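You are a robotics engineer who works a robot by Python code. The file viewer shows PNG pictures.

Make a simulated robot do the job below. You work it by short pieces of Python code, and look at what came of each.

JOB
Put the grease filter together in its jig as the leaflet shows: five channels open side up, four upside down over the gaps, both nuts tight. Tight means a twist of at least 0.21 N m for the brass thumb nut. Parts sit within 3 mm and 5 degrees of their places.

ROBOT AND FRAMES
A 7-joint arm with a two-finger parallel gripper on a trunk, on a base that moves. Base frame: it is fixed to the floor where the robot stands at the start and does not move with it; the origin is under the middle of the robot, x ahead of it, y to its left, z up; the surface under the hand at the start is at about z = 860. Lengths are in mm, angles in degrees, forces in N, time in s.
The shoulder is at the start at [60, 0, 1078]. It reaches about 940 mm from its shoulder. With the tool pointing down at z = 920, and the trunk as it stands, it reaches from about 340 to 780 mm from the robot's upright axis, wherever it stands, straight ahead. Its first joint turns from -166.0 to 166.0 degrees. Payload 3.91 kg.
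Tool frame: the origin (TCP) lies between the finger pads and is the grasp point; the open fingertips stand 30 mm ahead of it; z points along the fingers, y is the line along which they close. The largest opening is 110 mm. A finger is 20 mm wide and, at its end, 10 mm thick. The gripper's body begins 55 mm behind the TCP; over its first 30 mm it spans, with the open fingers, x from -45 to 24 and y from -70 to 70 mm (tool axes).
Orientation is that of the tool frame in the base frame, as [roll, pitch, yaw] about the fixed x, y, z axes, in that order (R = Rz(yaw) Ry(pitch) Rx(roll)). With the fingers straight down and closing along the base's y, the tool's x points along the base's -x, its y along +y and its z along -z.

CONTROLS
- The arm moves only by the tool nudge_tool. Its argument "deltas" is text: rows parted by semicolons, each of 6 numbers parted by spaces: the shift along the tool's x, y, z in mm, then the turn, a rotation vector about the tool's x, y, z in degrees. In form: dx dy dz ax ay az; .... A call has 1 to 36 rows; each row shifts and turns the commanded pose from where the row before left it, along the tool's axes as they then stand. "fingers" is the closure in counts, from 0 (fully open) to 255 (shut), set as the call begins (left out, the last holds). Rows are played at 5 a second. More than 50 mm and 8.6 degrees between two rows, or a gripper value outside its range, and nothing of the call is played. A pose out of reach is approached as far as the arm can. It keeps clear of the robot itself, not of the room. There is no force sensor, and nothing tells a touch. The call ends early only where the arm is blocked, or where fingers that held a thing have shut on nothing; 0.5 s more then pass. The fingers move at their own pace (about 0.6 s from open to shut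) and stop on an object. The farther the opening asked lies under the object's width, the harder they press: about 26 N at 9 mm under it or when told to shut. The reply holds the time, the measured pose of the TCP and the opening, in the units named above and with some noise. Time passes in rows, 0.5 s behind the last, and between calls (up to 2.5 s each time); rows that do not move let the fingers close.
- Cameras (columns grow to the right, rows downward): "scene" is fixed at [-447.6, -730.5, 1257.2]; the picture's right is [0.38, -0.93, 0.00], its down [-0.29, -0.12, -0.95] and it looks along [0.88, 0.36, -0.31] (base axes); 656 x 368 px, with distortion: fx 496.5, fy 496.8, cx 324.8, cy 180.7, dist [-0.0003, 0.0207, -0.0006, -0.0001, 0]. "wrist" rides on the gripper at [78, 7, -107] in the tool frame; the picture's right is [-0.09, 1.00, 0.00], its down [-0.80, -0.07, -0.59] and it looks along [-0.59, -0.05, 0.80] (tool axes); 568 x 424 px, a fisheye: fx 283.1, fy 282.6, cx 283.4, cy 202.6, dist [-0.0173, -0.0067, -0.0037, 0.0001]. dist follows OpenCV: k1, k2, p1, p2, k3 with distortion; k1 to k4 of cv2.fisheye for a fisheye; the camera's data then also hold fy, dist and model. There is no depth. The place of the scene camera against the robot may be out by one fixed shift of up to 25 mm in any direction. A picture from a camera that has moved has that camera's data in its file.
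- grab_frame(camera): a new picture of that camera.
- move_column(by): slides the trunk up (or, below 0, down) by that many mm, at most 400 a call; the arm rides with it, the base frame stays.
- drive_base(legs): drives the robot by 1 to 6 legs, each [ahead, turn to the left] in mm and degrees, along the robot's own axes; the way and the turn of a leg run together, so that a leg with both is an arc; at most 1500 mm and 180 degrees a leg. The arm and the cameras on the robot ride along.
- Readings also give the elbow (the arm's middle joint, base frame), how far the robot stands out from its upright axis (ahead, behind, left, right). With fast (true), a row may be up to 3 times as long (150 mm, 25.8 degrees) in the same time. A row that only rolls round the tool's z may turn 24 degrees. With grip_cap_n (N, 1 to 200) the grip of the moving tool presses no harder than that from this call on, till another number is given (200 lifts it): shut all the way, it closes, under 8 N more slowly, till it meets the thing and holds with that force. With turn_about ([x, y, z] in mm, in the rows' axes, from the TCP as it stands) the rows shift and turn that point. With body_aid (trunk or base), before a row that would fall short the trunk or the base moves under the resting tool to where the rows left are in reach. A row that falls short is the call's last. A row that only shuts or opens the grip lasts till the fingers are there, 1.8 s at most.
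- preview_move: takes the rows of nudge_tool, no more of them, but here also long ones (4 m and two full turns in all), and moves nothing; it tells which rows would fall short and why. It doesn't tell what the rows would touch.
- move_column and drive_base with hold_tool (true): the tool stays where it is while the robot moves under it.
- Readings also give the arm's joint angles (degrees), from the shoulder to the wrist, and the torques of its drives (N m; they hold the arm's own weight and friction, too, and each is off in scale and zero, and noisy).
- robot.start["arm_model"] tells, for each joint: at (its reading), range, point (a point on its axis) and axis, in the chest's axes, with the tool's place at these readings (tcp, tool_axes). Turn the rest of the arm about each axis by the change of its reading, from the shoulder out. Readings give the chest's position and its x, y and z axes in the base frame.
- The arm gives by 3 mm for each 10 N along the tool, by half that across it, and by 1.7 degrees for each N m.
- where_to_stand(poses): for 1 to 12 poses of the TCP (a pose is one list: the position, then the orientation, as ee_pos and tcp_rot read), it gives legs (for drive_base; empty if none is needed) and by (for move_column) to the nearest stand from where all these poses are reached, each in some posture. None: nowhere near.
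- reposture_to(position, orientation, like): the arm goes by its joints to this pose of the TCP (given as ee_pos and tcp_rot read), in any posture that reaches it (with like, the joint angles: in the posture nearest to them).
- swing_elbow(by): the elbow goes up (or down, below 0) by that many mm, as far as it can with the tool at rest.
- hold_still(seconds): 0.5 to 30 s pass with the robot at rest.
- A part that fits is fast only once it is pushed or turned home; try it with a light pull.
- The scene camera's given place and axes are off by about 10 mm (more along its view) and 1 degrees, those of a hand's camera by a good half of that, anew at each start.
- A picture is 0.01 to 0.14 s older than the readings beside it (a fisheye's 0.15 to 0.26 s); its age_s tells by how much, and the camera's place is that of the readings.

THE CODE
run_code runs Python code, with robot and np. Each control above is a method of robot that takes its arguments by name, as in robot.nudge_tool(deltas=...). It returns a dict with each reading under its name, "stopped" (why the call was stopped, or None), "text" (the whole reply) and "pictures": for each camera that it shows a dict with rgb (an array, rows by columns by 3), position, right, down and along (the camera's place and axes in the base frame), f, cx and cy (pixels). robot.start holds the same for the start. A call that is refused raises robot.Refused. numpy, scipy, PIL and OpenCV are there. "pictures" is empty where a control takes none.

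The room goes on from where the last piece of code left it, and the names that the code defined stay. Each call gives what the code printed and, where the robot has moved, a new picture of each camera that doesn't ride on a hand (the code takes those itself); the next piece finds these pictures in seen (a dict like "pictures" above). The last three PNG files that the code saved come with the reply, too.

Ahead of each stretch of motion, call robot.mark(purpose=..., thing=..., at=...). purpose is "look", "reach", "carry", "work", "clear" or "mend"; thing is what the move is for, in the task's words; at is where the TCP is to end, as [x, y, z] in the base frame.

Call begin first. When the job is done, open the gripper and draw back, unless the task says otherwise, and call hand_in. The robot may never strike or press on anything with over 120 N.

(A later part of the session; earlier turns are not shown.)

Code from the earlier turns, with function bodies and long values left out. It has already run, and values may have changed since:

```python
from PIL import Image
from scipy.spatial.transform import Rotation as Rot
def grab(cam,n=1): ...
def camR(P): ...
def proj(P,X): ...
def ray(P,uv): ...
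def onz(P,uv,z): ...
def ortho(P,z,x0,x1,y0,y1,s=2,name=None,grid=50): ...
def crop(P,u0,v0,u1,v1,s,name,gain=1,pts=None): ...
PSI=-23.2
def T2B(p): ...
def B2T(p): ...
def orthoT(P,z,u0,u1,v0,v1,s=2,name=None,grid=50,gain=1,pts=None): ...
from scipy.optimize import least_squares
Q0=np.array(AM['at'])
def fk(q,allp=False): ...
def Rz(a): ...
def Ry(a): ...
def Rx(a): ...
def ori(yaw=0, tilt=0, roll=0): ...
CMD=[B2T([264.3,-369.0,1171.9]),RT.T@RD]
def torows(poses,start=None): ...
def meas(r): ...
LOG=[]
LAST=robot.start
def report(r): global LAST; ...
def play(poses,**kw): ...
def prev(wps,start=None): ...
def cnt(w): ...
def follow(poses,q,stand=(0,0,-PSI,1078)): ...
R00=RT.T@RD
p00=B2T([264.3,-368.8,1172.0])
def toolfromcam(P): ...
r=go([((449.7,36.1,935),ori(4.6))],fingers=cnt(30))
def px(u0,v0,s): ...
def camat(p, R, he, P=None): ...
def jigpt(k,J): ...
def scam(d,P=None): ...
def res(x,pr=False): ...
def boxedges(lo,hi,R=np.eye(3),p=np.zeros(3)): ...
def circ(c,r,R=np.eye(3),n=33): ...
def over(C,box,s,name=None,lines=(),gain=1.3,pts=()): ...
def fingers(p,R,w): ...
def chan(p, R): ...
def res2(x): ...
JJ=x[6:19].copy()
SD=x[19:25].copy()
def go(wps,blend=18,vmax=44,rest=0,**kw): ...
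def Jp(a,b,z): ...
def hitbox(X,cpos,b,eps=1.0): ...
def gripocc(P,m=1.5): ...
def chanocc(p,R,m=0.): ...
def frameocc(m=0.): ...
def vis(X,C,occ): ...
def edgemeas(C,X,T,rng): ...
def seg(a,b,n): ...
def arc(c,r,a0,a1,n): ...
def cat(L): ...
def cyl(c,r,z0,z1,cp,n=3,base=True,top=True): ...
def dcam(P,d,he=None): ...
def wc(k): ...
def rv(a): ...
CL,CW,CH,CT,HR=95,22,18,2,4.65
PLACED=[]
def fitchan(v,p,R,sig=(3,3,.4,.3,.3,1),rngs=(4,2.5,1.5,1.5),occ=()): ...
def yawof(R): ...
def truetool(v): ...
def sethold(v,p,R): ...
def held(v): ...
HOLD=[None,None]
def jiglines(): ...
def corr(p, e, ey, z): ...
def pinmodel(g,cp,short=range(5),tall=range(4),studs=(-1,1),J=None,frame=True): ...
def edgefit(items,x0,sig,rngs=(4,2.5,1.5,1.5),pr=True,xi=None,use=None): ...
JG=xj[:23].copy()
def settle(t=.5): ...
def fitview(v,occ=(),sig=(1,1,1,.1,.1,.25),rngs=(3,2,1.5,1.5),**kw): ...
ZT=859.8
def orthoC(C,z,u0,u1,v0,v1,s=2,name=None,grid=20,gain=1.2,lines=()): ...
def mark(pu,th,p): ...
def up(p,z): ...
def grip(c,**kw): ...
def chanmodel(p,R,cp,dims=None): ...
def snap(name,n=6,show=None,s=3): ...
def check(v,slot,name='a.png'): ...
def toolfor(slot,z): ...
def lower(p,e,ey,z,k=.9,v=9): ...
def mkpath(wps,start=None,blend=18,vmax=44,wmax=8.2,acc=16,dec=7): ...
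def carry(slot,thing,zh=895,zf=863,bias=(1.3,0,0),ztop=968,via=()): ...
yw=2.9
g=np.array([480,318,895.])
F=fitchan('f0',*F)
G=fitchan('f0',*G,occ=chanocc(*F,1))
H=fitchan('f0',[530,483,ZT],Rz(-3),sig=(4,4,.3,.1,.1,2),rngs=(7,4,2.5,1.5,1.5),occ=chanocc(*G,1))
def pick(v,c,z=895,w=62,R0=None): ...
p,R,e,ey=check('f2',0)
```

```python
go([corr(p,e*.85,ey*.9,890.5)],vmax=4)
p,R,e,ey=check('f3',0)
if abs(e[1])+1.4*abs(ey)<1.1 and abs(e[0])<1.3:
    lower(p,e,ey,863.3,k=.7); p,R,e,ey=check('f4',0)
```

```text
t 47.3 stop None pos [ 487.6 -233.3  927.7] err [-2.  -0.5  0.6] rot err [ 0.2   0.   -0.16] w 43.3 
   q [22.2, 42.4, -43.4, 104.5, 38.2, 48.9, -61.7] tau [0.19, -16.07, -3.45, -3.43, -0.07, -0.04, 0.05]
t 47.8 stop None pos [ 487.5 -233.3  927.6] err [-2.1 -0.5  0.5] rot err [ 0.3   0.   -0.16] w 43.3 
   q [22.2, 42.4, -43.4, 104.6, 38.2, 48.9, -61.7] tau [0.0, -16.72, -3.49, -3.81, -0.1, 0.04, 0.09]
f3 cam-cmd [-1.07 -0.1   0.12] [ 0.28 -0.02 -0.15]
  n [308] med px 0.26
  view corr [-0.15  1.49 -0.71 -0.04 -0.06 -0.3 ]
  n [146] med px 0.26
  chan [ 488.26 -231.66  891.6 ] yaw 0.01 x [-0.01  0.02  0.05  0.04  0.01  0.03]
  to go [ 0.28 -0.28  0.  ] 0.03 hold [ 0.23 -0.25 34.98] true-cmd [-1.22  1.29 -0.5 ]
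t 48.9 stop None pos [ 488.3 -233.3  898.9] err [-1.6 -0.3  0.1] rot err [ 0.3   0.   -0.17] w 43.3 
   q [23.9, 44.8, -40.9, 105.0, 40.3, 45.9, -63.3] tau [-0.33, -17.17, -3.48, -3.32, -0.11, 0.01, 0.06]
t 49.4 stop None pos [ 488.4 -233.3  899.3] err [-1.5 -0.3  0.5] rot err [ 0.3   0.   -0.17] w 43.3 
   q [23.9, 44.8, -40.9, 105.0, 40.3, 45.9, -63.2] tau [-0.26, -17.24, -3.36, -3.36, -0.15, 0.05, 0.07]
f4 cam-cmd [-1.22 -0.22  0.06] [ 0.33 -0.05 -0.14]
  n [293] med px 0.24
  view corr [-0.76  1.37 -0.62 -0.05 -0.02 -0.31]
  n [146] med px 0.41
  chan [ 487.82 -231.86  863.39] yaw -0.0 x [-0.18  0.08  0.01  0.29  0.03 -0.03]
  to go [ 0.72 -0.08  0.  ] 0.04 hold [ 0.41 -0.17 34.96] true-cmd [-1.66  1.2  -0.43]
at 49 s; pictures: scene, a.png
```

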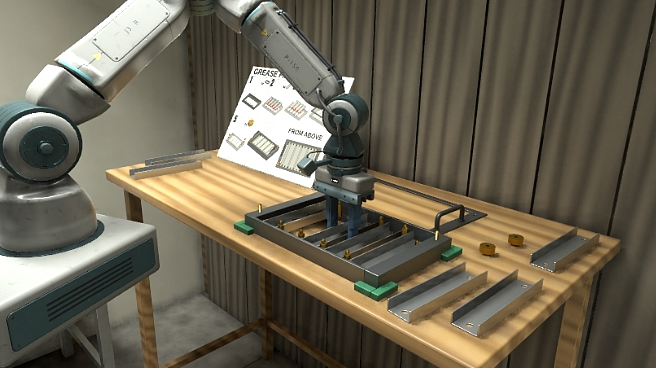

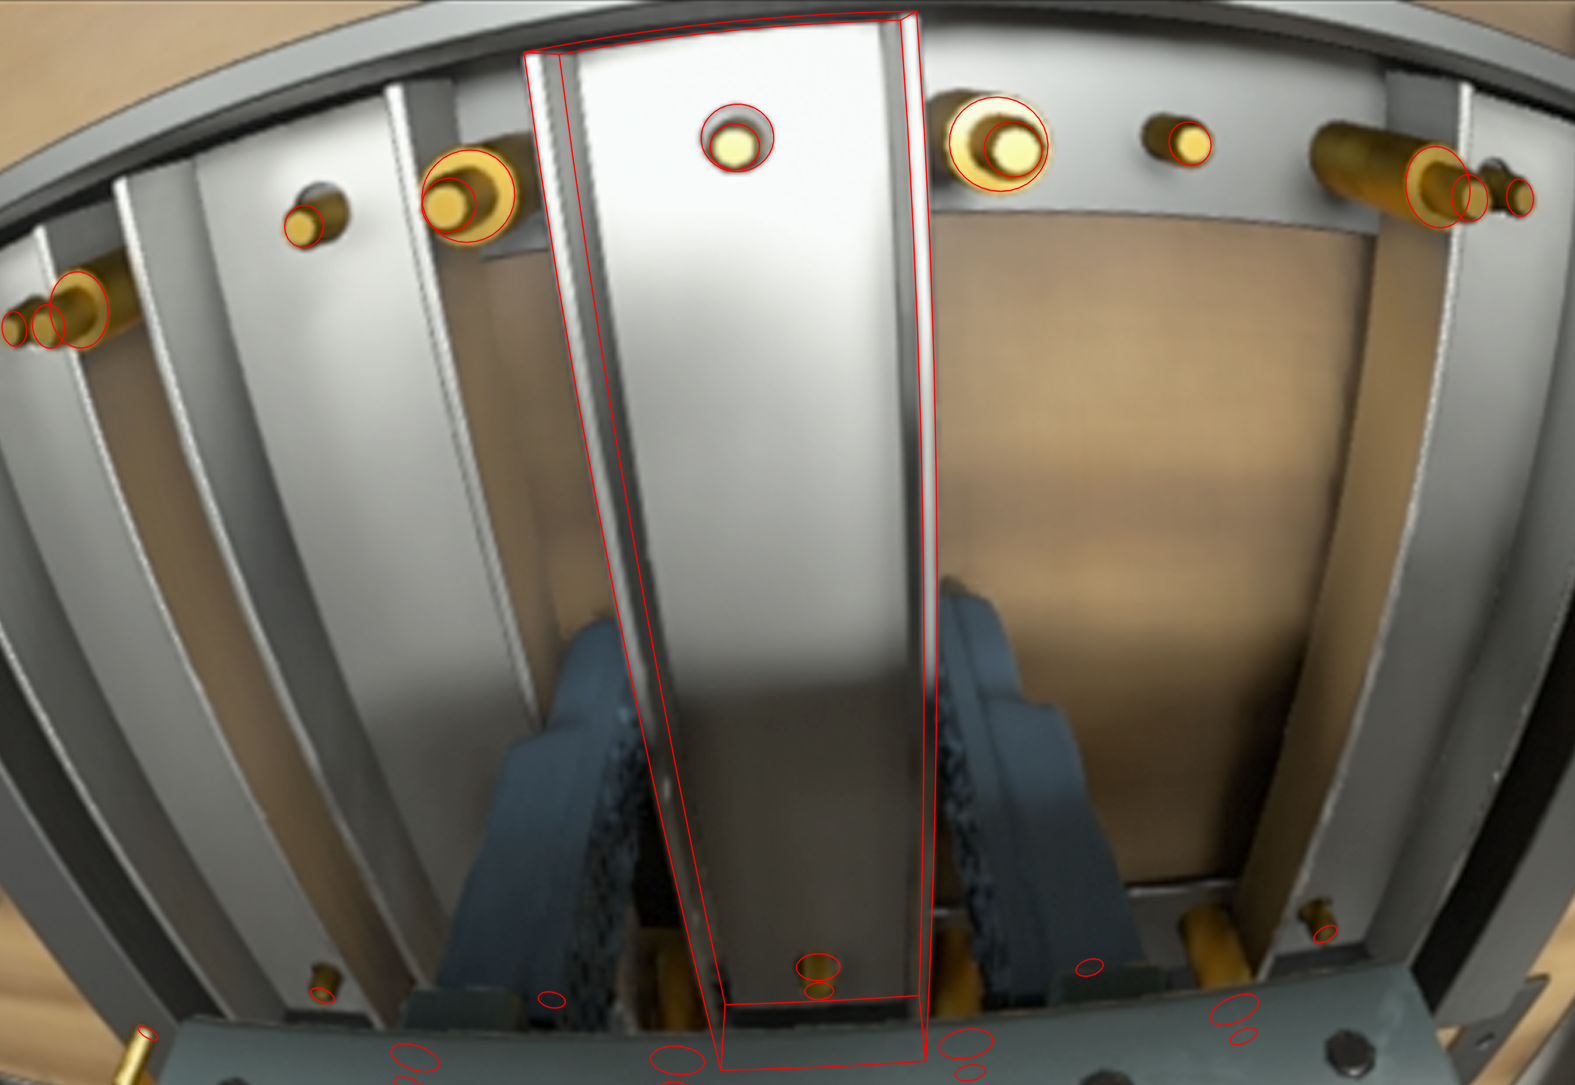

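```python
PLACED.append((p,R))
mark('clear','fourth channel',CMD[0]); grip(cnt(48))
g=np.array([530,478,895.]); mark('reach','fifth channel',g)
go([(up(CMD[0],920),CMD[1],20),(up(CMD[0],970),CMD[1]),((520,300,965),ori(-1)),(up(g,935),ori(-1.8))],blend=12)
settle(); P=snap('h0'); H=fitchan('h0',*H); G=fitchan('h0',*G)
over(wc('h0'),(0,0,568,424),2,'b.png',chan(*H)+chan(*G))
pick('h1',(up(H[0],ZT),Rz(yawof(H[1]))),w=60)
def toolfor(slot,z): R=ori(JJ[2]+.35); return Jp(0,slot,z)-R@HOLD[0],R
carry(58,'fifth channel',bias=(1,-.5,0))
p,R,e,ey=check('h2',58)
```

```text
t 50.0 stop None pos [ 488.5 -233.5  899.2] err [-1.4 -0.6  0.4] rot err [ 0.3   0.   -0.17] w 48.5 
   q [23.9, 44.8, -40.9, 105.0, 40.3, 45.9, -63.2] tau [0.19, -16.13, -3.33, -3.33, -0.13, 0.08, 0.03]
t 54.8 stop None pos [529.2 476.8 935.3] err [-0.8 -1.2  0.3] rot err [ 0.   0.1 -0. ] w 48.5 
   q [-40.3, 60.2, -41.4, 64.1, 38.3, 68.5, 25.4] tau [0.09, -22.41, -3.43, -3.94, 0.01, -0.02, 0.04]
t 55.3 stop None pos [529.1 476.8 935.4] err [-0.9 -1.2  0.4] rot err [ 0.1  0.1 -0. ] w 48.5 
   q [-40.3, 60.1, -41.4, 64.2, 38.4, 68.4, 25.4] tau [-0.46, -21.4, -3.56, -4.25, -0.09, 0.03, 0.06]
h0 cam-cmd [-0.23 -0.45  0.26] [0.19 0.16 0.01]
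  n [199] med px 0.24
  chan [529.61 478.22 858.6 ] yaw -1.68 x [ 0.12 -0.03 -1.34 -0.06 -0.35  0.11]
  n [111] med px 0.1
  chan [453.18 407.44 860.22] yaw -5.12 x [-0.8   0.79  0.13  0.2  -0.04 -0.43]
t 56.4 stop None pos [529.8 478.4 895.6] err [-0.6  0.2  0.6] rot err [ 0.1   0.1  -0.12] w 60.3 
   q [-39.7, 63.1, -39.6, 64.9, 39.2, 64.6, 24.9] tau [-0.22, -22.06, -3.55, -3.91, -0.02, -0.02, 0.05]
t 57.4 stop None pos [529.8 478.7 895.9] err [-0.6  0.5  0.9] rot err [ 0.1   0.1  -0.12] w 43.4 
   q [-39.7, 63.1, -39.6, 64.7, 39.2, 64.7, 25.0] tau [-0.48, -22.06, -3.47, -3.85, -0.03, -0.11, 0.04]
h1 cam-cmd [0.05 1.64 0.14] [ 0.11  0.11 -0.08]
  n [147] med px 0.23
  chan [530.31 478.52 859.01] yaw -1.7 x [ 0.71 -0.22 -0.79  0.17 -0.21 -0.02]
  hold [-0.13 -0.46 36.33]
t 61.9 stop None pos [ 489.  -176.5  930.5] err [-0.4 -2.5 -0.8] rot err [0.2  0.2  0.01] w 43.4 
   q [14.3, 39.0, -44.1, 110.0, 37.1, 46.5, -56.2] tau [-0.52, -15.61, -3.15, -3.5, -0.08, 0.03, 0.04]
t 62.4 stop None pos [ 488.8 -176.2  930.8] err [-0.5 -2.2 -0.5] rot err [0.2  0.2  0.01] w 43.4 
   q [14.3, 39.0, -44.1, 110.0, 37.1, 46.5, -56.1] tau [-0.43, -15.45, -3.24, -3.67, -0.13, 0.08, 0.08]
h2 cam-cmd [-0.72 -0.37 -0.75] [0.11 0.16 0.06]
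  n [268] med px 0.27
  view corr [-0.46  0.56 -0.1  -0.09 -0.03 -0.17]
  n [151] med px 0.24
  chan [ 488.72 -174.73  894.74] yaw 0.29 x [ 0.15 -0.01  0.27 -0.03 -0.13 -0.  ]
  to go [-0.22  0.8   0.  ] -0.25 hold [-0.29 -0.48 36.06] true-cmd [-0.87 -0.29 -0.53]
at 62 s; pictures: scene, b.png, a.png
```

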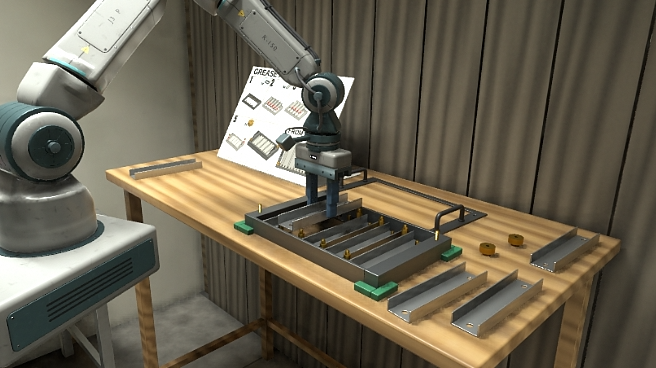

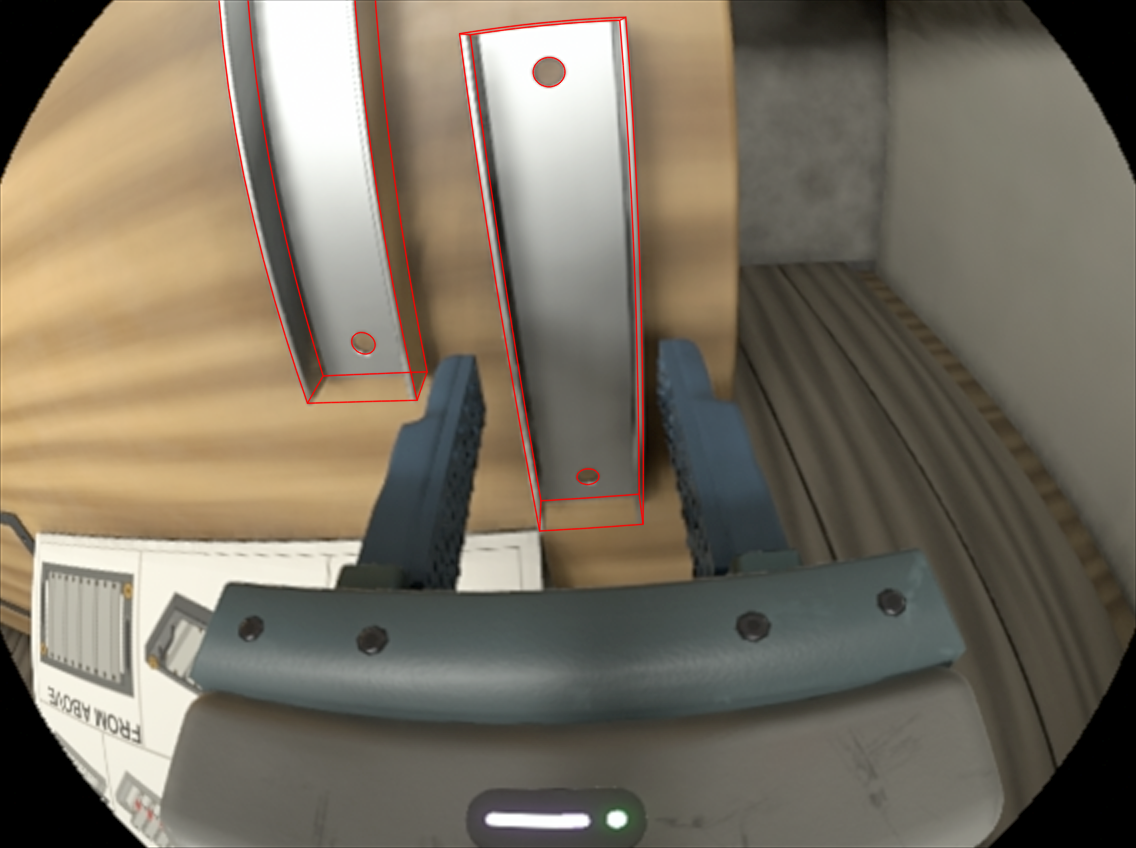

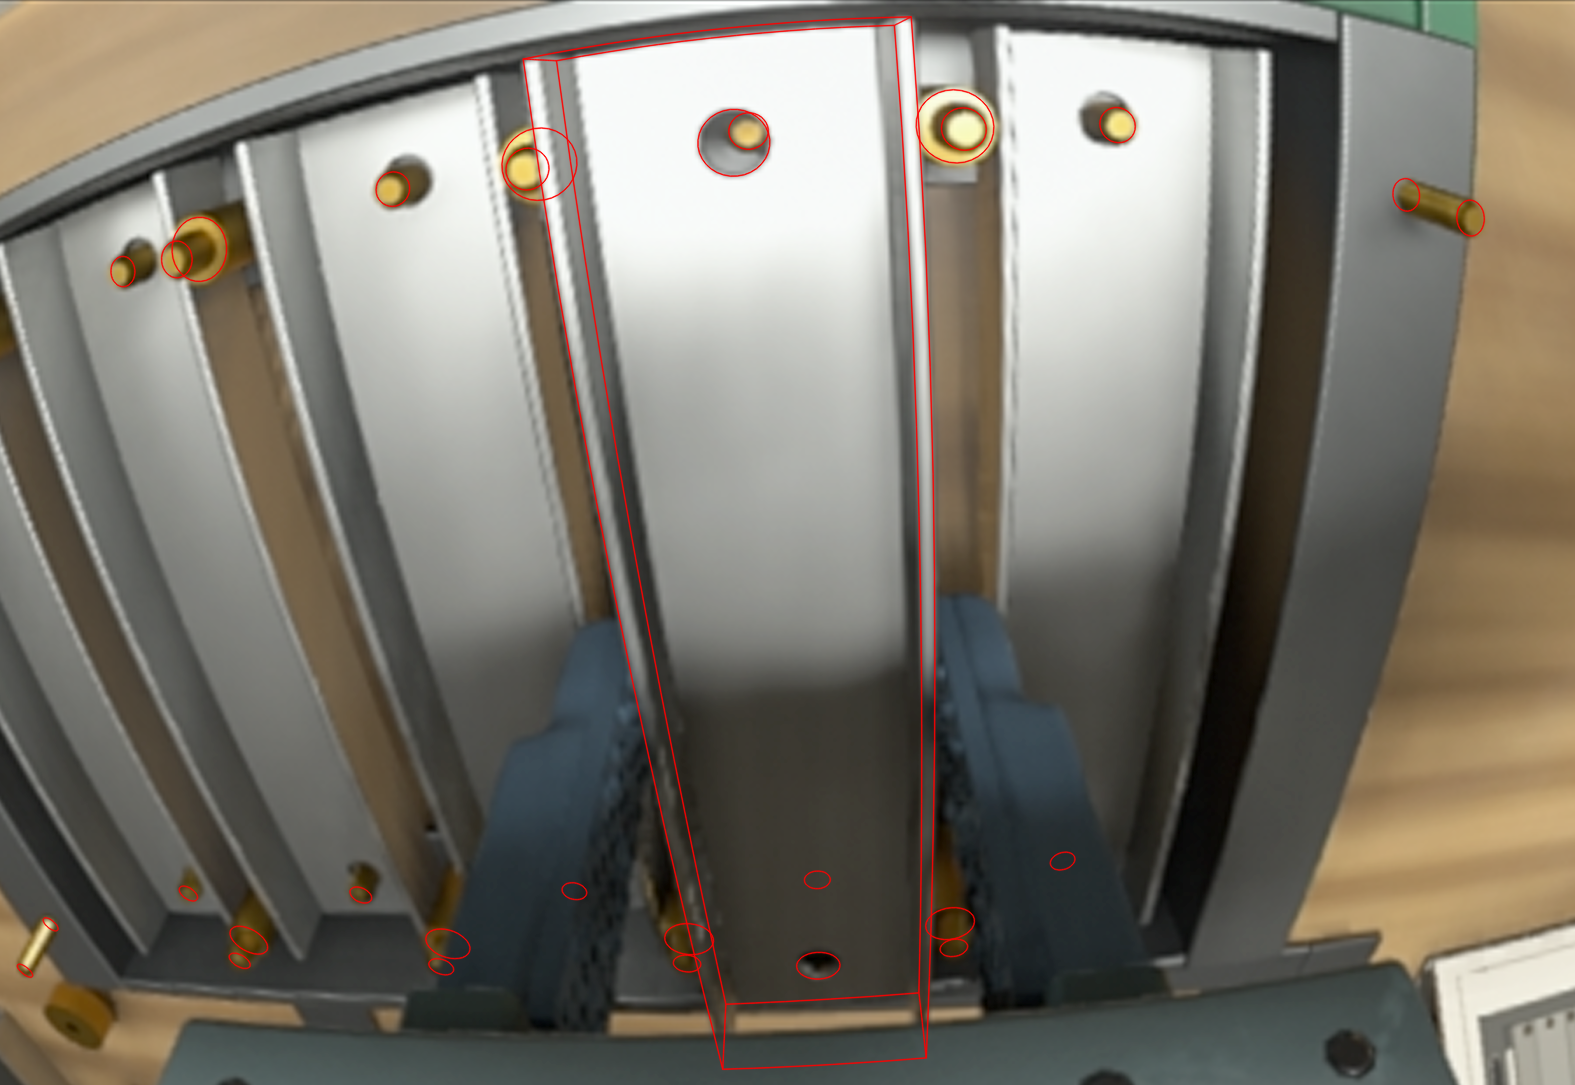

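```python
def lower(p,e,ey,z,k=.9,v=9): go([corr(p,e*k,ey*k,p[2]-3)+(4,),corr(p,e*k,ey*k,p[2]-8)+(5,),corr(p,e*k+[.4,0,0],ey*k,z)],blend=1.2,vmax=v)
lower(p,e,ey,863.3,k=.85); p,R,e,ey=check('h3',58)
```

```text
t 64.0 stop None pos [ 489.2 -173.7  901.9] err [-0.4 -0.4  2. ] rot err [-0.1   0.3   0.13] w 43.4 
   q [16.1, 41.7, -41.3, 110.6, 39.4, 43.2, -57.5] tau [0.4, -14.27, -2.56, -2.56, 0.01, 0.18, 0.01]
t 64.5 stop None pos [ 489.2 -173.7  901.8] err [-0.4 -0.4  1.9] rot err [-0.1   0.4   0.13] w 43.4 
   q [16.1, 41.7, -41.3, 110.6, 39.4, 43.2, -57.5] tau [-0.4, -14.8, -2.53, -2.52, 0.05, 0.17, 0.06]
h3 cam-cmd [-0.79 -0.75  2.4 ] [-0.21  0.32  0.06]
  n [286] med px 0.24
  view corr [-0.42  0.97  0.34 -0.05  0.03 -0.1 ]
  n [147] med px 0.28
  chan [ 489.24 -173.    866.22] yaw 0.03 x [ 0.36  0.29  0.62  0.47 -1.78 -0.15]
  to go [-0.74 -0.94  0.  ] 0.01 hold [-0.64 -0.19 35.45] true-cmd [-0.81  0.58  1.78]
at 65 s; pictures: scene, a.png
```

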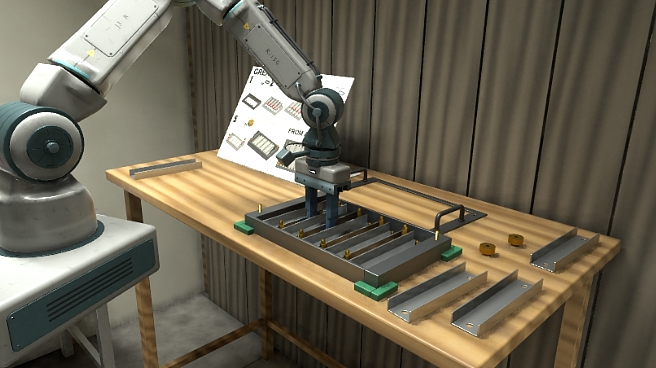

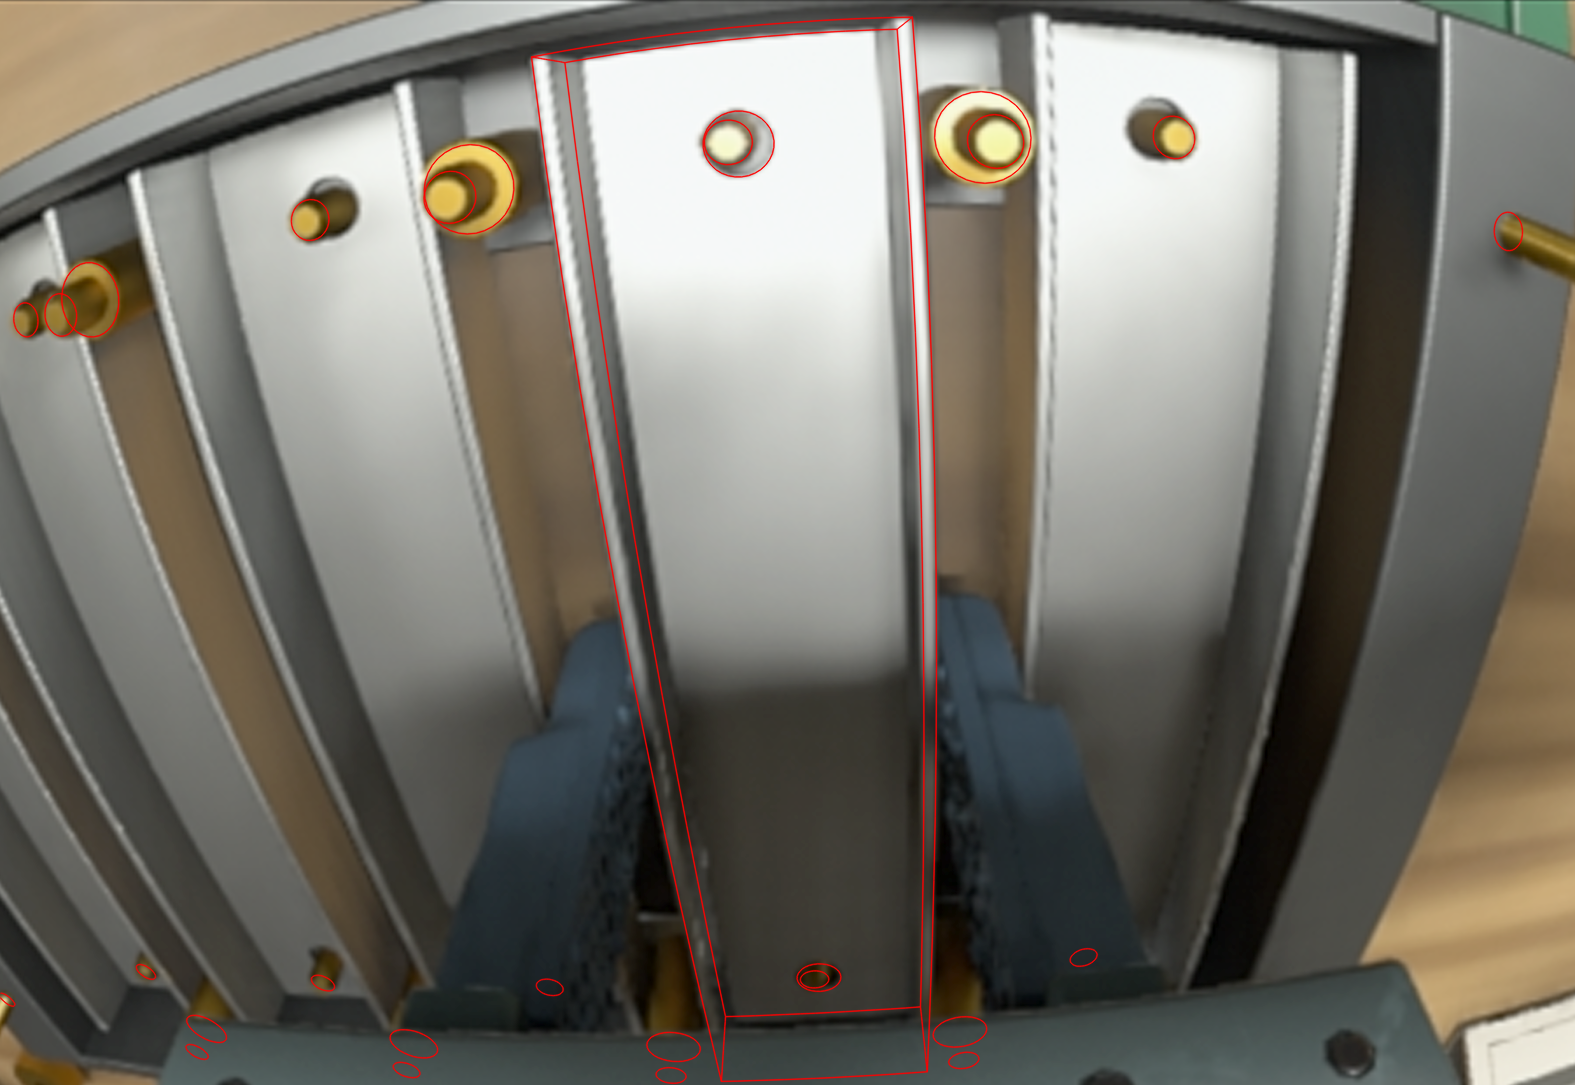

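```python
p,R=fitchan('h3',p,R,sig=(2,1,1,.3,3,.5),rngs=(2,1.5,1.5),occ=frameocc()); print(p+R@[80,0,0],p-R@[80,0,0],Jp(80,58,JG[14]))
a=over(wc('h3'),(240,240,350,300),14,None,[],gain=1.9); b=over(wc('f4'),(240,240,350,300),14,None,[],gain=1.9); Image.fromarray(np.vstack([a,b])).save('a.png')
over(scam(SD,grab('scene',8)),(255,170,415,260),10,'b.png',[],gain=1.5);
```

```text
n [147] med px 0.29
  chan [ 489.21 -172.98  866.01] yaw 0.02 x [-0.03  0.02 -0.21  0.33 -0.41  0.  ]
[ 569.14718473 -172.95128951  869.25218273] [ 409.27832334 -173.00378448  862.77573286] [ 568.5018275  -173.88441534  873.17714698]
at 65 s; pictures: a.png, b.png
```

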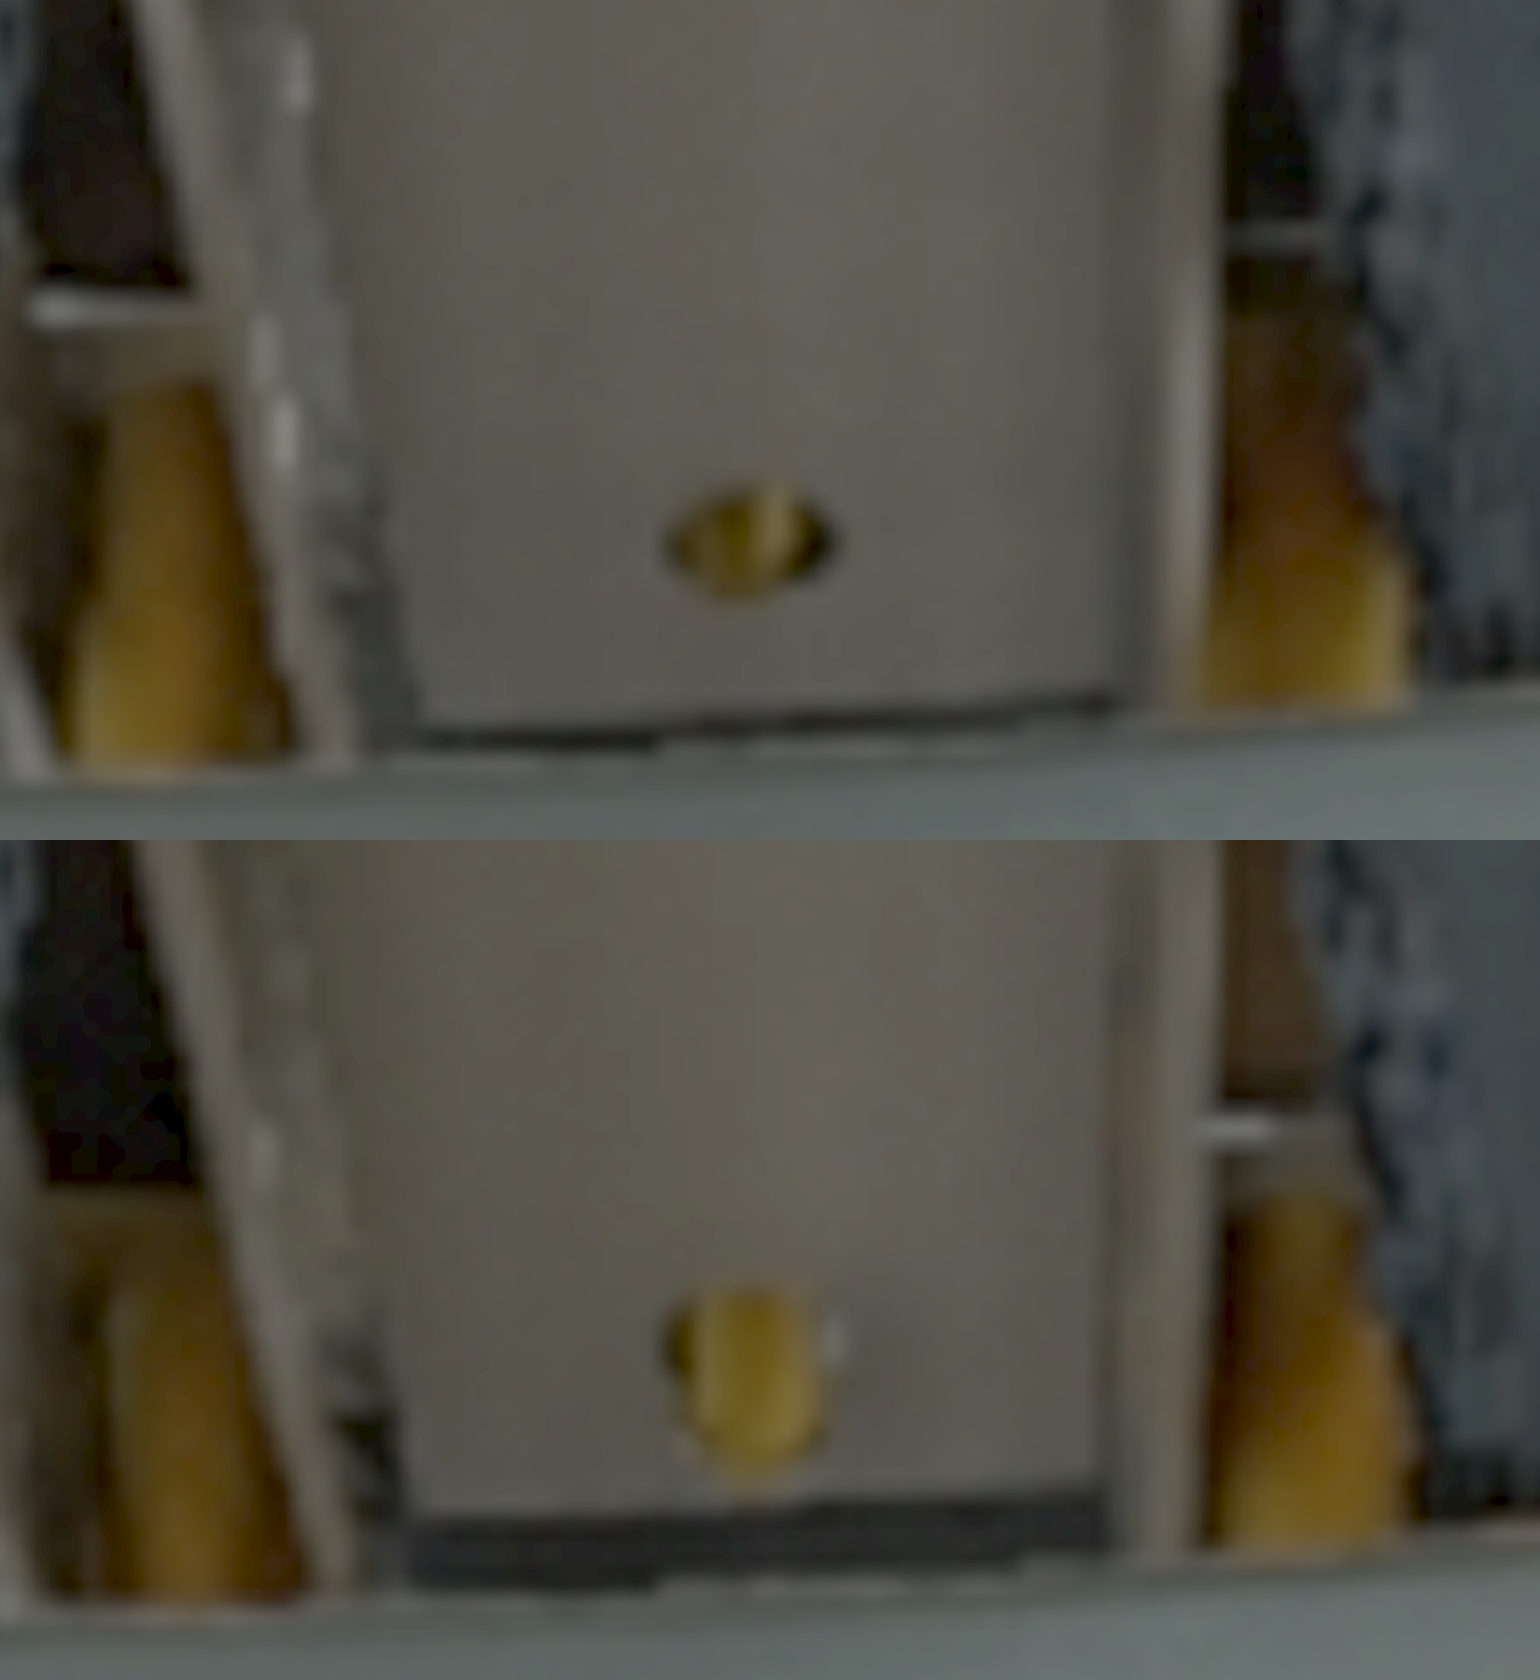

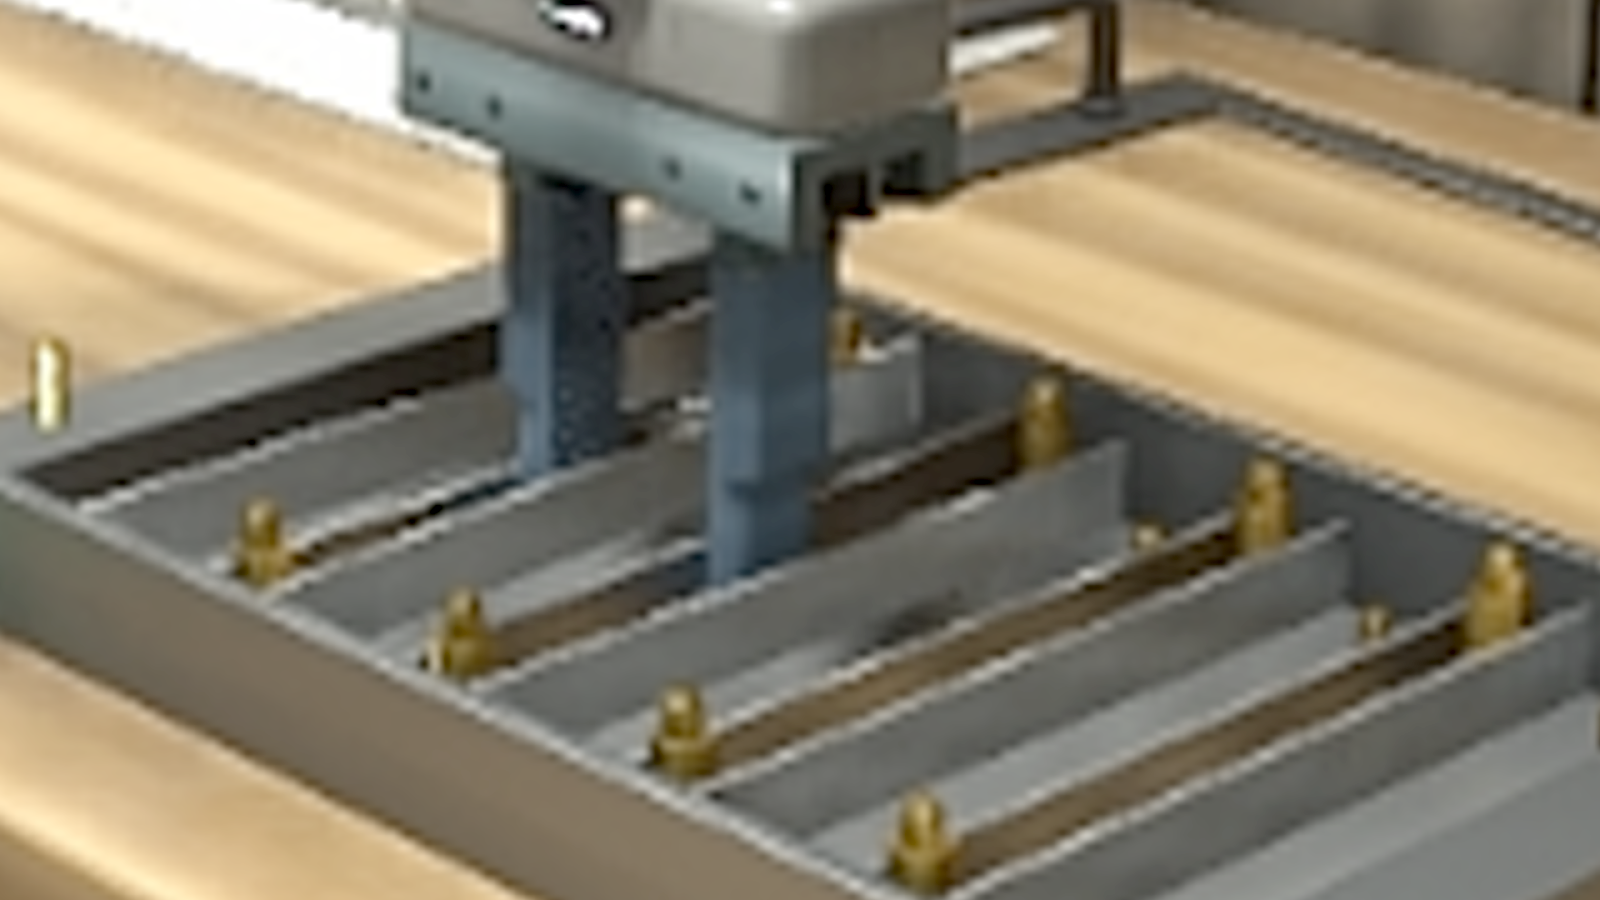

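```python
t=CMD[0]+[-.3,-.5,-2.8]; mark('work','fifth channel',t)
go([(t,CMD[1])],vmax=3)
settle(); snap('h4'); fitview('h4',chanocc(p,R,2)); p,R=fitchan('h4',up(p,863.6),Ry(-.5),sig=(2,1,1,.3,2,.5),rngs=(3,2,1.5,1.5),occ=frameocc()); print(p+R@[80,0,0],p-R@[80,0,0])
over(wc('h4'),(60,0,510,310),3,'a.png',chan(p,R));
```

```text
t 65.1 stop None pos [ 487.3 -173.4  899.3] err [-2.   0.4  2.2] rot err [-0.    0.4   0.13] w 43.3 
   q [16.3, 41.9, -41.0, 110.6, 39.7, 43.0, -57.8] tau [0.63, -14.75, -2.91, -2.47, -0.04, -0.07, 0.03]
t 65.6 stop None pos [ 487.1 -173.4  899.4] err [-2.2  0.4  2.3] rot err [-0.    0.4   0.13] w 43.0 
   q [16.3, 41.9, -41.0, 110.6, 39.7, 43.0, -57.8] tau [0.15, -14.98, -3.06, -2.54, -0.06, -0.06, 0.07]
h4 cam-cmd [-0.08  0.76  3.16] [0.03 0.41 0.14]
  n [274] med px 0.24
  view corr [ 0.39  0.41 -0.86 -0.12 -0.09 -0.14]
  n [154] med px 0.27
  chan [ 488.65 -173.23  863.23] yaw -0.12 x [-0.57 -0.26 -0.37  0.42  0.05 -0.12]
[ 568.6440039  -173.40811441  863.85804509] [ 408.64927978 -173.06028889  862.60613823]
at 66 s; pictures: scene, a.png
```

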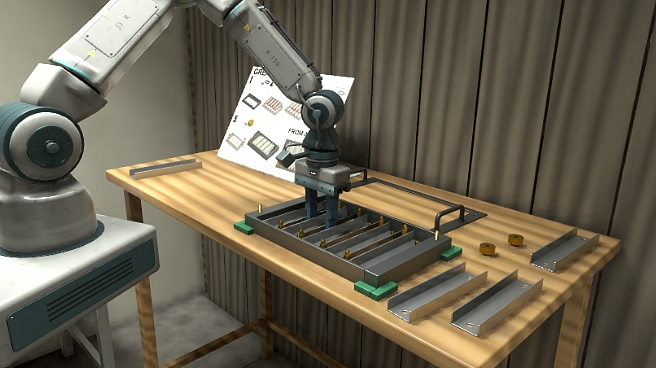

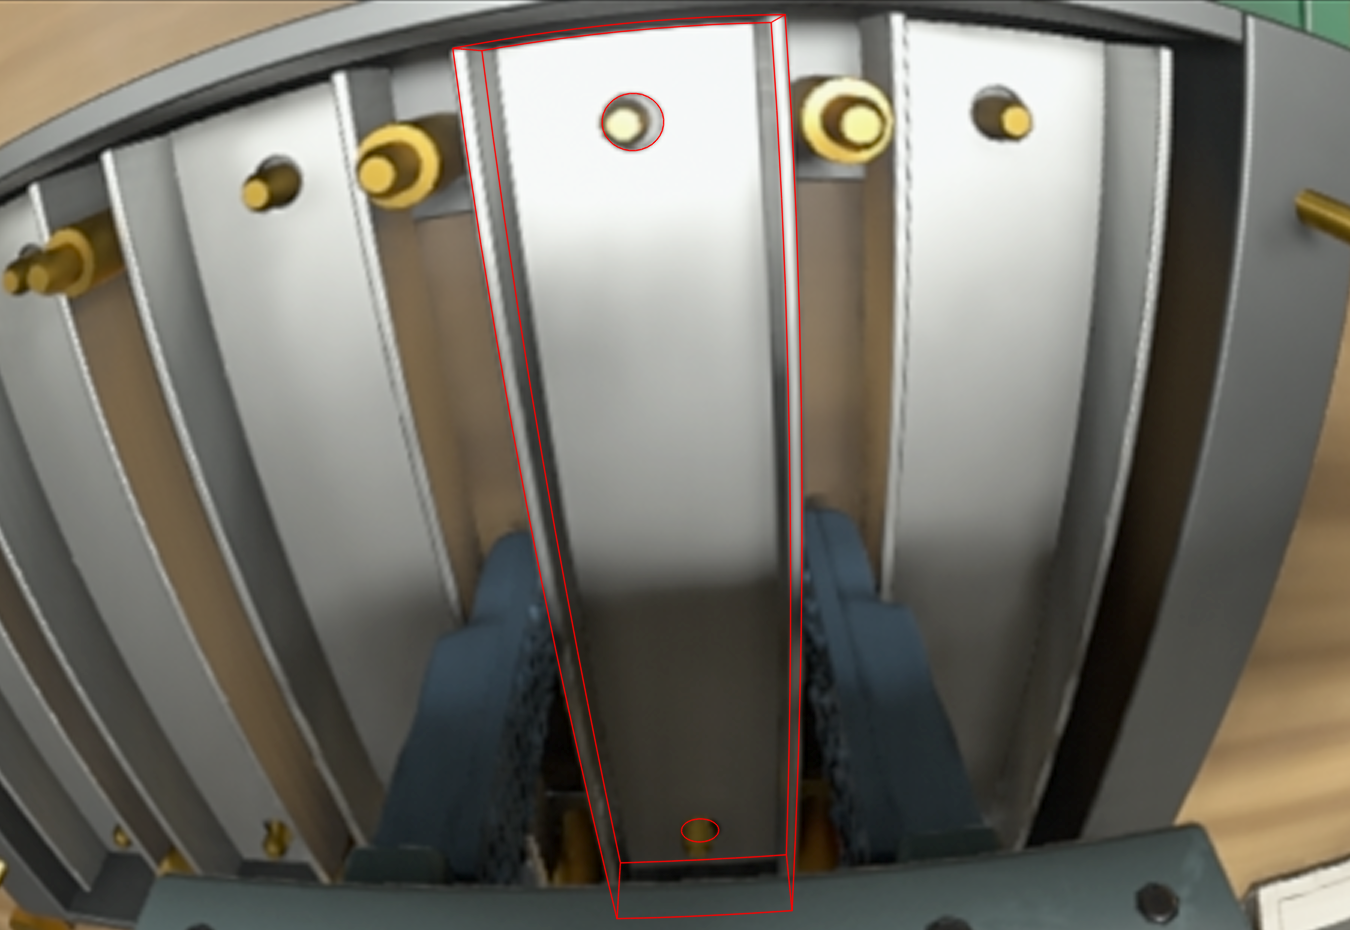

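```python
PLACED.append((up(p,863),Rz(yawof(R))))
def swivel(q):
    a,b,P=fk(q,True);s,e,w=P[1],P[3],P[5];n=(w-s)/np.linalg.norm(w-s);z=np.array([0,0,1.]);z=z-n*(n@z);z/=np.linalg.norm(z);d=e-s
    return np.degrees(np.arctan2(np.cross(z,d)@n,d@z))
print(np.round([swivel(Q0)]+[swivel(l[5]) for l in LOG],0))
for v,(a,b) in {'v0':(-580,300),'v1':(-450,100),'v2':(-150,250),'f0':(100,480)}.items():
    C=wc(v); xx=edgefit([(lambda x:C,lambda x,C:seg([x[0]+x[1]*a/1000,a,858],[x[0]+x[1]*b/1000,b,858],80),lambda x:[])],[339,0],[5,10],rngs=(5,3,2,2),pr=False); print(v,xx.round(1))
def endgrip(c,al,ov=36,hz=2.8):
    yw=yawof(c[1]);a=np.radians(al)
    return up(c[0]+Rz(yw)@[-95+ov-30*np.cos(a),0,0],ZT+hz+30*np.sin(a)+10*np.cos(a)),ori(yw,90-al,180)
G=(np.array([453.6,407,ZT]),Rz(-4.9)); tg,Rg=endgrip(G,12); print(tg)
for sg in(1,-1):
  for mid in[((450,330,990),ori(0,10,100*sg)),((470,250,990),ori(0,35,90*sg))]:
    w=[(up(CMD[0],970),CMD[1]),mid,(tg+[-25,2,35],ori(-4.9,78,179.9*sg)),(tg,ori(-4.9,78,179.9*sg)),((335,410,945),ori(0,90,90*sg)),((302,405,860),ori(0,102,0)),((310,405,900),ori(0,85,0)),((390,405,935),ori())]
    qs=follow(mkpath(w),LAST['joint angles']); print(sg,mid[0],'\n',qs.min(0).round(),qs.max(0).round(),qs[-1].round(),np.round([swivel(q) for q in qs[::5]]))
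    r=prev(w)
print(r.keys())
```

```text
[-12. -18. -20. -20. -20. -25. -25. -25. -25. -25. -28. -28. -30. -30. -30. -30. -30. -30. -30. -27. -27. -29. -29. -29. -29. -29. -28. -28. -27. -27. -28.
 -28. -28. -28. -28. -28. -28. -35. -35. -35. -35. -26. -26. -26. -26. -26. -26.]
v0 [336.4  -2.2]
v1 [338.   -1.3]
v2 [338.2  -2.8]
Traceback (most recent call last):
  File "code35", line 8, in <module>
    C=wc(v); xx=edgefit([(lambda x:C,lambda x,C:seg([x[0]+x[1]*a/1000,a,858],[x[0]+x[1]*b/1000,b,858],80),lambda x:[])],[339,0],[5,10],rngs=(5,3,2,2),pr=False); print(v,xx.round(1))
                ~~~~~~~^^^^^^^^^^^^^^^^^^^^^^^^^^^^^^^^^^^^^^^^^^^^^^^^^^^^^^^^^^^^^^^^^^^^^^^^^^^^^^^^^^^^^^^^^^^^^^^^^^^^^^^^^^^^^^^^^^^^^^^^^^^^^^^^^^^^^^^^
  File "code18", line 35, in edgefit
    q,n,w=edgemeas(C,m[0][ok],m[1][ok],rng)
          ~~~~~~~~^^^^^^^^^^^^^^^^^^^^^^^^^
  File "code14", line 29, in edgemeas
    pr=cv2.remap(C['sq'],S[...,0].astype(np.float32),S[...,1].astype(np.float32),cv2.INTER_CUBIC)
cv2.error: OpenCV(4.12.0) /io/opencv/modules/imgproc/src/imgwarp.cpp:1703: error: (-215:Assertion failed) !_map1.empty() in function 'remap'
at 66 s; pictures: none, as the robot has not moved
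```

```python
UE=337.8
def endgrip(c,al,ov=36,hz=2.8):
    yw=yawof(c[1]);a=np.radians(al)
    return up(c[0]+Rz(yw)@[-95+ov-30*np.cos(a),0,0],ZT+hz+30*np.sin(a)+10*np.cos(a)),ori(yw,90-al,180)
G=(np.array([453.6,407,ZT]),Rz(-4.9)); tg,Rg=endgrip(G,12); print(tg)
for sg in(1,-1):
  for mid in[((450,330,990),ori(0,10,100*sg)),((470,250,990),ori(0,35,90*sg))]:
    w=[(up(CMD[0],970),CMD[1]),mid,(tg+[-25,2,35],ori(-4.9,78,179.9*sg)),(tg,ori(-4.9,78,179.9*sg)),((335,410,945),ori(0,90,90*sg)),((302,405,860),ori(0,102,0)),((310,405,900),ori(0,85,0)),((390,405,935),ori())]
    qs=follow(mkpath(w),LAST['joint angles']); print(sg,mid[0],'\n',qs.min(0).round(),qs.max(0).round(),qs[-1].round(),np.round([swivel(q) for q in qs[::5]]))
    r=prev(w)
print(r.keys())
# which posture does the arm prefer?
def jac(q):
    a,b=fk(q);return np.stack([np.r_[(fk(q+np.eye(7)[j]*.01)[0]-a),4*Rot.from_matrix(fk(q+np.eye(7)[j]*.01)[1]@b.T).as_rotvec(degrees=True)]/.01 for j in range(7)],1)
qs=follow([(l[0]*s+k[0]*(1-s),l[1]) for k,l in zip([(p00,R00)]+LOG[:-1],LOG) for s in np.linspace(.125,1,8)],Q0)[7::8]; print(np.round([swivel(q) for q in qs]))
```

```text
[365.5784447  414.54610922 878.61882673]
1 (450, 330, 990) 
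 [-111.   30.  -74.  104.   34.  -53. -121.] [ 16.  93.  16. 132. 171.  53. 115.] [ -13.   35.   16.  104.  167.  -43. -121.] [-26. -25. -32. -47. -48. -73. -78. -77. -71. -62. -54. -34.   3.]
every row is in reach
1 (470, 250, 990) 
 [ -69.   18.  -65.  104.   35.  -92. -111.] [ 16.  70.  30. 138. 155.  50. 170.] [  -3.   37.   30.  104.  155.  -46. -111.] [-26. -20. -14. -12.  -5.  -2.  -4.  -6.  -8. -10.  -6.   0.  14.]
every row is in reach
-1 (450, 330, 990) 
 [-130.   21.  -76.  104.  -47.    7.  -66.] [ 16. 134. -27. 126.  40.  49.  91.] [-53.  40. -37. 104.  32.  48.  23.] [ -26.  -18.  -13.  -14.  -32.  -58.  -78.  -88.  -99. -114. -102.  -48.  -24.]
every row is in reach
-1 (470, 250, 990) 
 [-134.   20.  -86.  104.  -16.    5.  -59.] [ 16. 148. -42. 132.  87.  75.  75.] [-74.  68. -79. 104.  70.  75.  -2.] [ -26.  -18.  -17.  -33.  -59.  -76.  -88.  -98. -113. -134. -112.  -80.  -67.]
every row is in reach
dict_keys(['stopped', 'text', 'every row is in reach', 'pictures'])
[-18. -20. -21. -21. -25. -25. -25. -25. -25. -28. -28. -30. -30. -30. -30. -30. -30. -30. -27. -27. -29. -29. -29. -29. -29. -28. -28. -28. -28. -28. -28.
 -28. -28. -28. -28. -28. -37. -37. -36. -36. -27. -27. -27. -27. -27. -27.]
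at 66 s; pictures: scene
```

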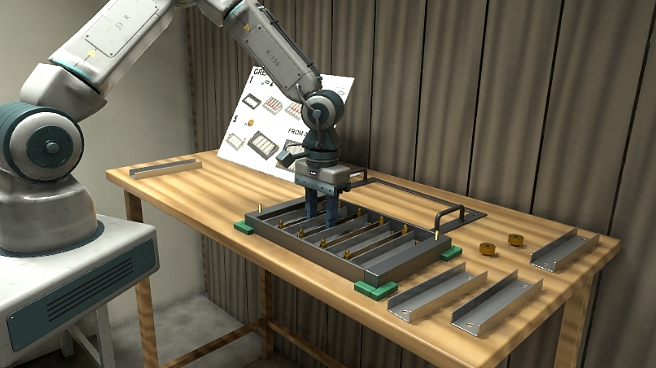

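```python
STAND=[0,0,-PSI,1078]
def fkT(q,stand=None):
    s=stand or STAND;a,b,P=fk(q,True);Rc=Rz(s[2]);c=np.array([s[0],s[1],s[3]]);return Rc@a+c,Rc@b,P@Rc.T+c
def ik(p,R,q0,sw,stand=None):
    def e(q):
        a,b,_=fkT(q,stand);return np.r_[a-p,4*Rot.from_matrix(b@R.T).as_rotvec(degrees=True),swivel(q)-sw]
    s=least_squares(e,np.array(q0,float)); return s.x,s.cost
def flipwps(tg,Rg,al,vs,sg,ov=36,hz=2.8,yw=0):
    a=np.radians(al);hh=hz+30*np.sin(a)+10*np.cos(a)
    ts=np.array([UE-9-30*np.cos(a)-10*np.sin(a),vs,ZT+CH-hh]);Rs=ori(yw,90+al,0)
    return ts,Rs
def rollpath(p0,R0,p1,R1,sg,n=12):
    # half turn about the channel's long axis
    y0=yawof(R0@Rot.from_euler('y',-90,degrees=True).as_matrix());y1=yawof(R1@Rot.from_euler('y',-90,degrees=True).as_matrix())
    return [(np.array(p0)+(np.array(p1)-p0)*s,Rz(y0+(y1-y0)*s)@Rx(sg*180*s)@Rz(-y0)@R0) for s in np.arange(1,n+1)/n]
qa=follow(mkpath([(up(CMD[0],965),CMD[1])]),LAST['joint angles'])[-1]
pre=tg+Rz(-4.9)@[-25,0,45]
for sw in(0,-20,-40):
    q,c=ik(pre,Rg,[-50,30,0,110,-80,70,-60],sw); print(sw,q.round(),round(c,3))
    print(np.array([fkT(qa+(q-qa)*s)[0] for s in np.linspace(0,1,9)]).round().tolist())
    ts,Rs=flipwps(tg,Rg,12,400,1)
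    for sg in(1,-1):
        w=[(tg,Rg),(tg+[-5,0,45],Rg)]+rollpath(tg+[-5,0,45],Rg,ts+[0,0,55],Rs,sg)+[(ts,Rs),(ts+[5,0,40],ori(0,90)),((390,400,935),ori()),((390,400,895),ori()),((390,400,965),ori()),((489,-145,965),ori())]
        qs=follow(mkpath(w,start=(pre,Rg)),q); print('  ',sg,qs.min(0).round(),qs.max(0).round(),qs[-1].round(),np.round([swivel(q) for q in qs[::8]]))
```

```text
0 [-55.  49.   0. 120. -94.  77. -12.] 0.0
[[489.0, -174.0, 965.0], [472.0, -94.0, 939.0], [450.0, -34.0, 927.0], [437.0, 13.0, 924.0], [436.0, 63.0, 927.0], [440.0, 126.0, 931.0], [436.0, 209.0, 933.0], [408.0, 311.0, 930.0], [341.0, 417.0, 924.0]]
   1 [ -55.   31.   -1.  105. -112.   43.  -11.] [ 87.  68.  59. 128. -38. 113. 182.] [ 87.  39.  56. 111. -41.  52.  14.] [-0.  0.  4. 12. 18. 30. 29.]
   -1 [ -65.   22.   -4.  105.  -99.   34. -362.] [ 71.  67.  38. 127. -21.  98.  -9.] [  71.   30.   33.  111.  -22.   45. -362.] [-0. -1. -2. -5.  5. 18. 14.]
-20 [-76.  52. -25. 120. -85.  59. -12.] 0.0
[[489.0, -174.0, 965.0], [481.0, -98.0, 943.0], [469.0, -37.0, 932.0], [462.0, 17.0, 930.0], [460.0, 75.0, 932.0], [458.0, 144.0, 936.0], [445.0, 227.0, 937.0], [409.0, 322.0, 934.0], [341.0, 417.0, 924.0]]
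   1 [ -78.   20.  -27.  105. -104.   28.  -11.] [ 61.  70.  27. 128. -13.  85. 184.] [ 61.  27.  20. 111. -14.  43. -10.] [-21. -23. -22. -19.  -4.  12.   9.]
   -1 [ -77.   20.  -26.  105.  -95.   28. -369.] [ 61.  70.  27. 127. -13.  86.  -9.] [  61.   27.   21.  111.  -14.   43. -369.] [-21. -19. -18. -19.  -4.  12.   9.]
-40 [-92.  62. -45. 120. -73.  41. -17.] 0.0
[[489.0, -174.0, 965.0], [489.0, -103.0, 942.0], [485.0, -41.0, 930.0], [484.0, 19.0, 926.0], [482.0, 85.0, 927.0], [474.0, 160.0, 930.0], [453.0, 244.0, 932.0], [410.0, 333.0, 931.0], [341.0, 417.0, 924.0]]
   1 [-106.   19.  -54.  105.  -95.   17.  -16.] [ 52.  87.  17. 128.  -6.  52. 175.] [ 52.  26.   9. 111.  -6.  43. -16.] [-41. -55. -57. -59. -17.   7.   4.]
   -1 [ -92.   19.  -45.  105.  -92.   25. -373.] [ 57.  73.  22. 127. -10.  77. -12.] [  57.   27.   15.  111.  -10.   43. -373.] [-41. -32. -29. -29.  -9.  10.   6.]
at 66 s; pictures: none, as the robot has not moved
```

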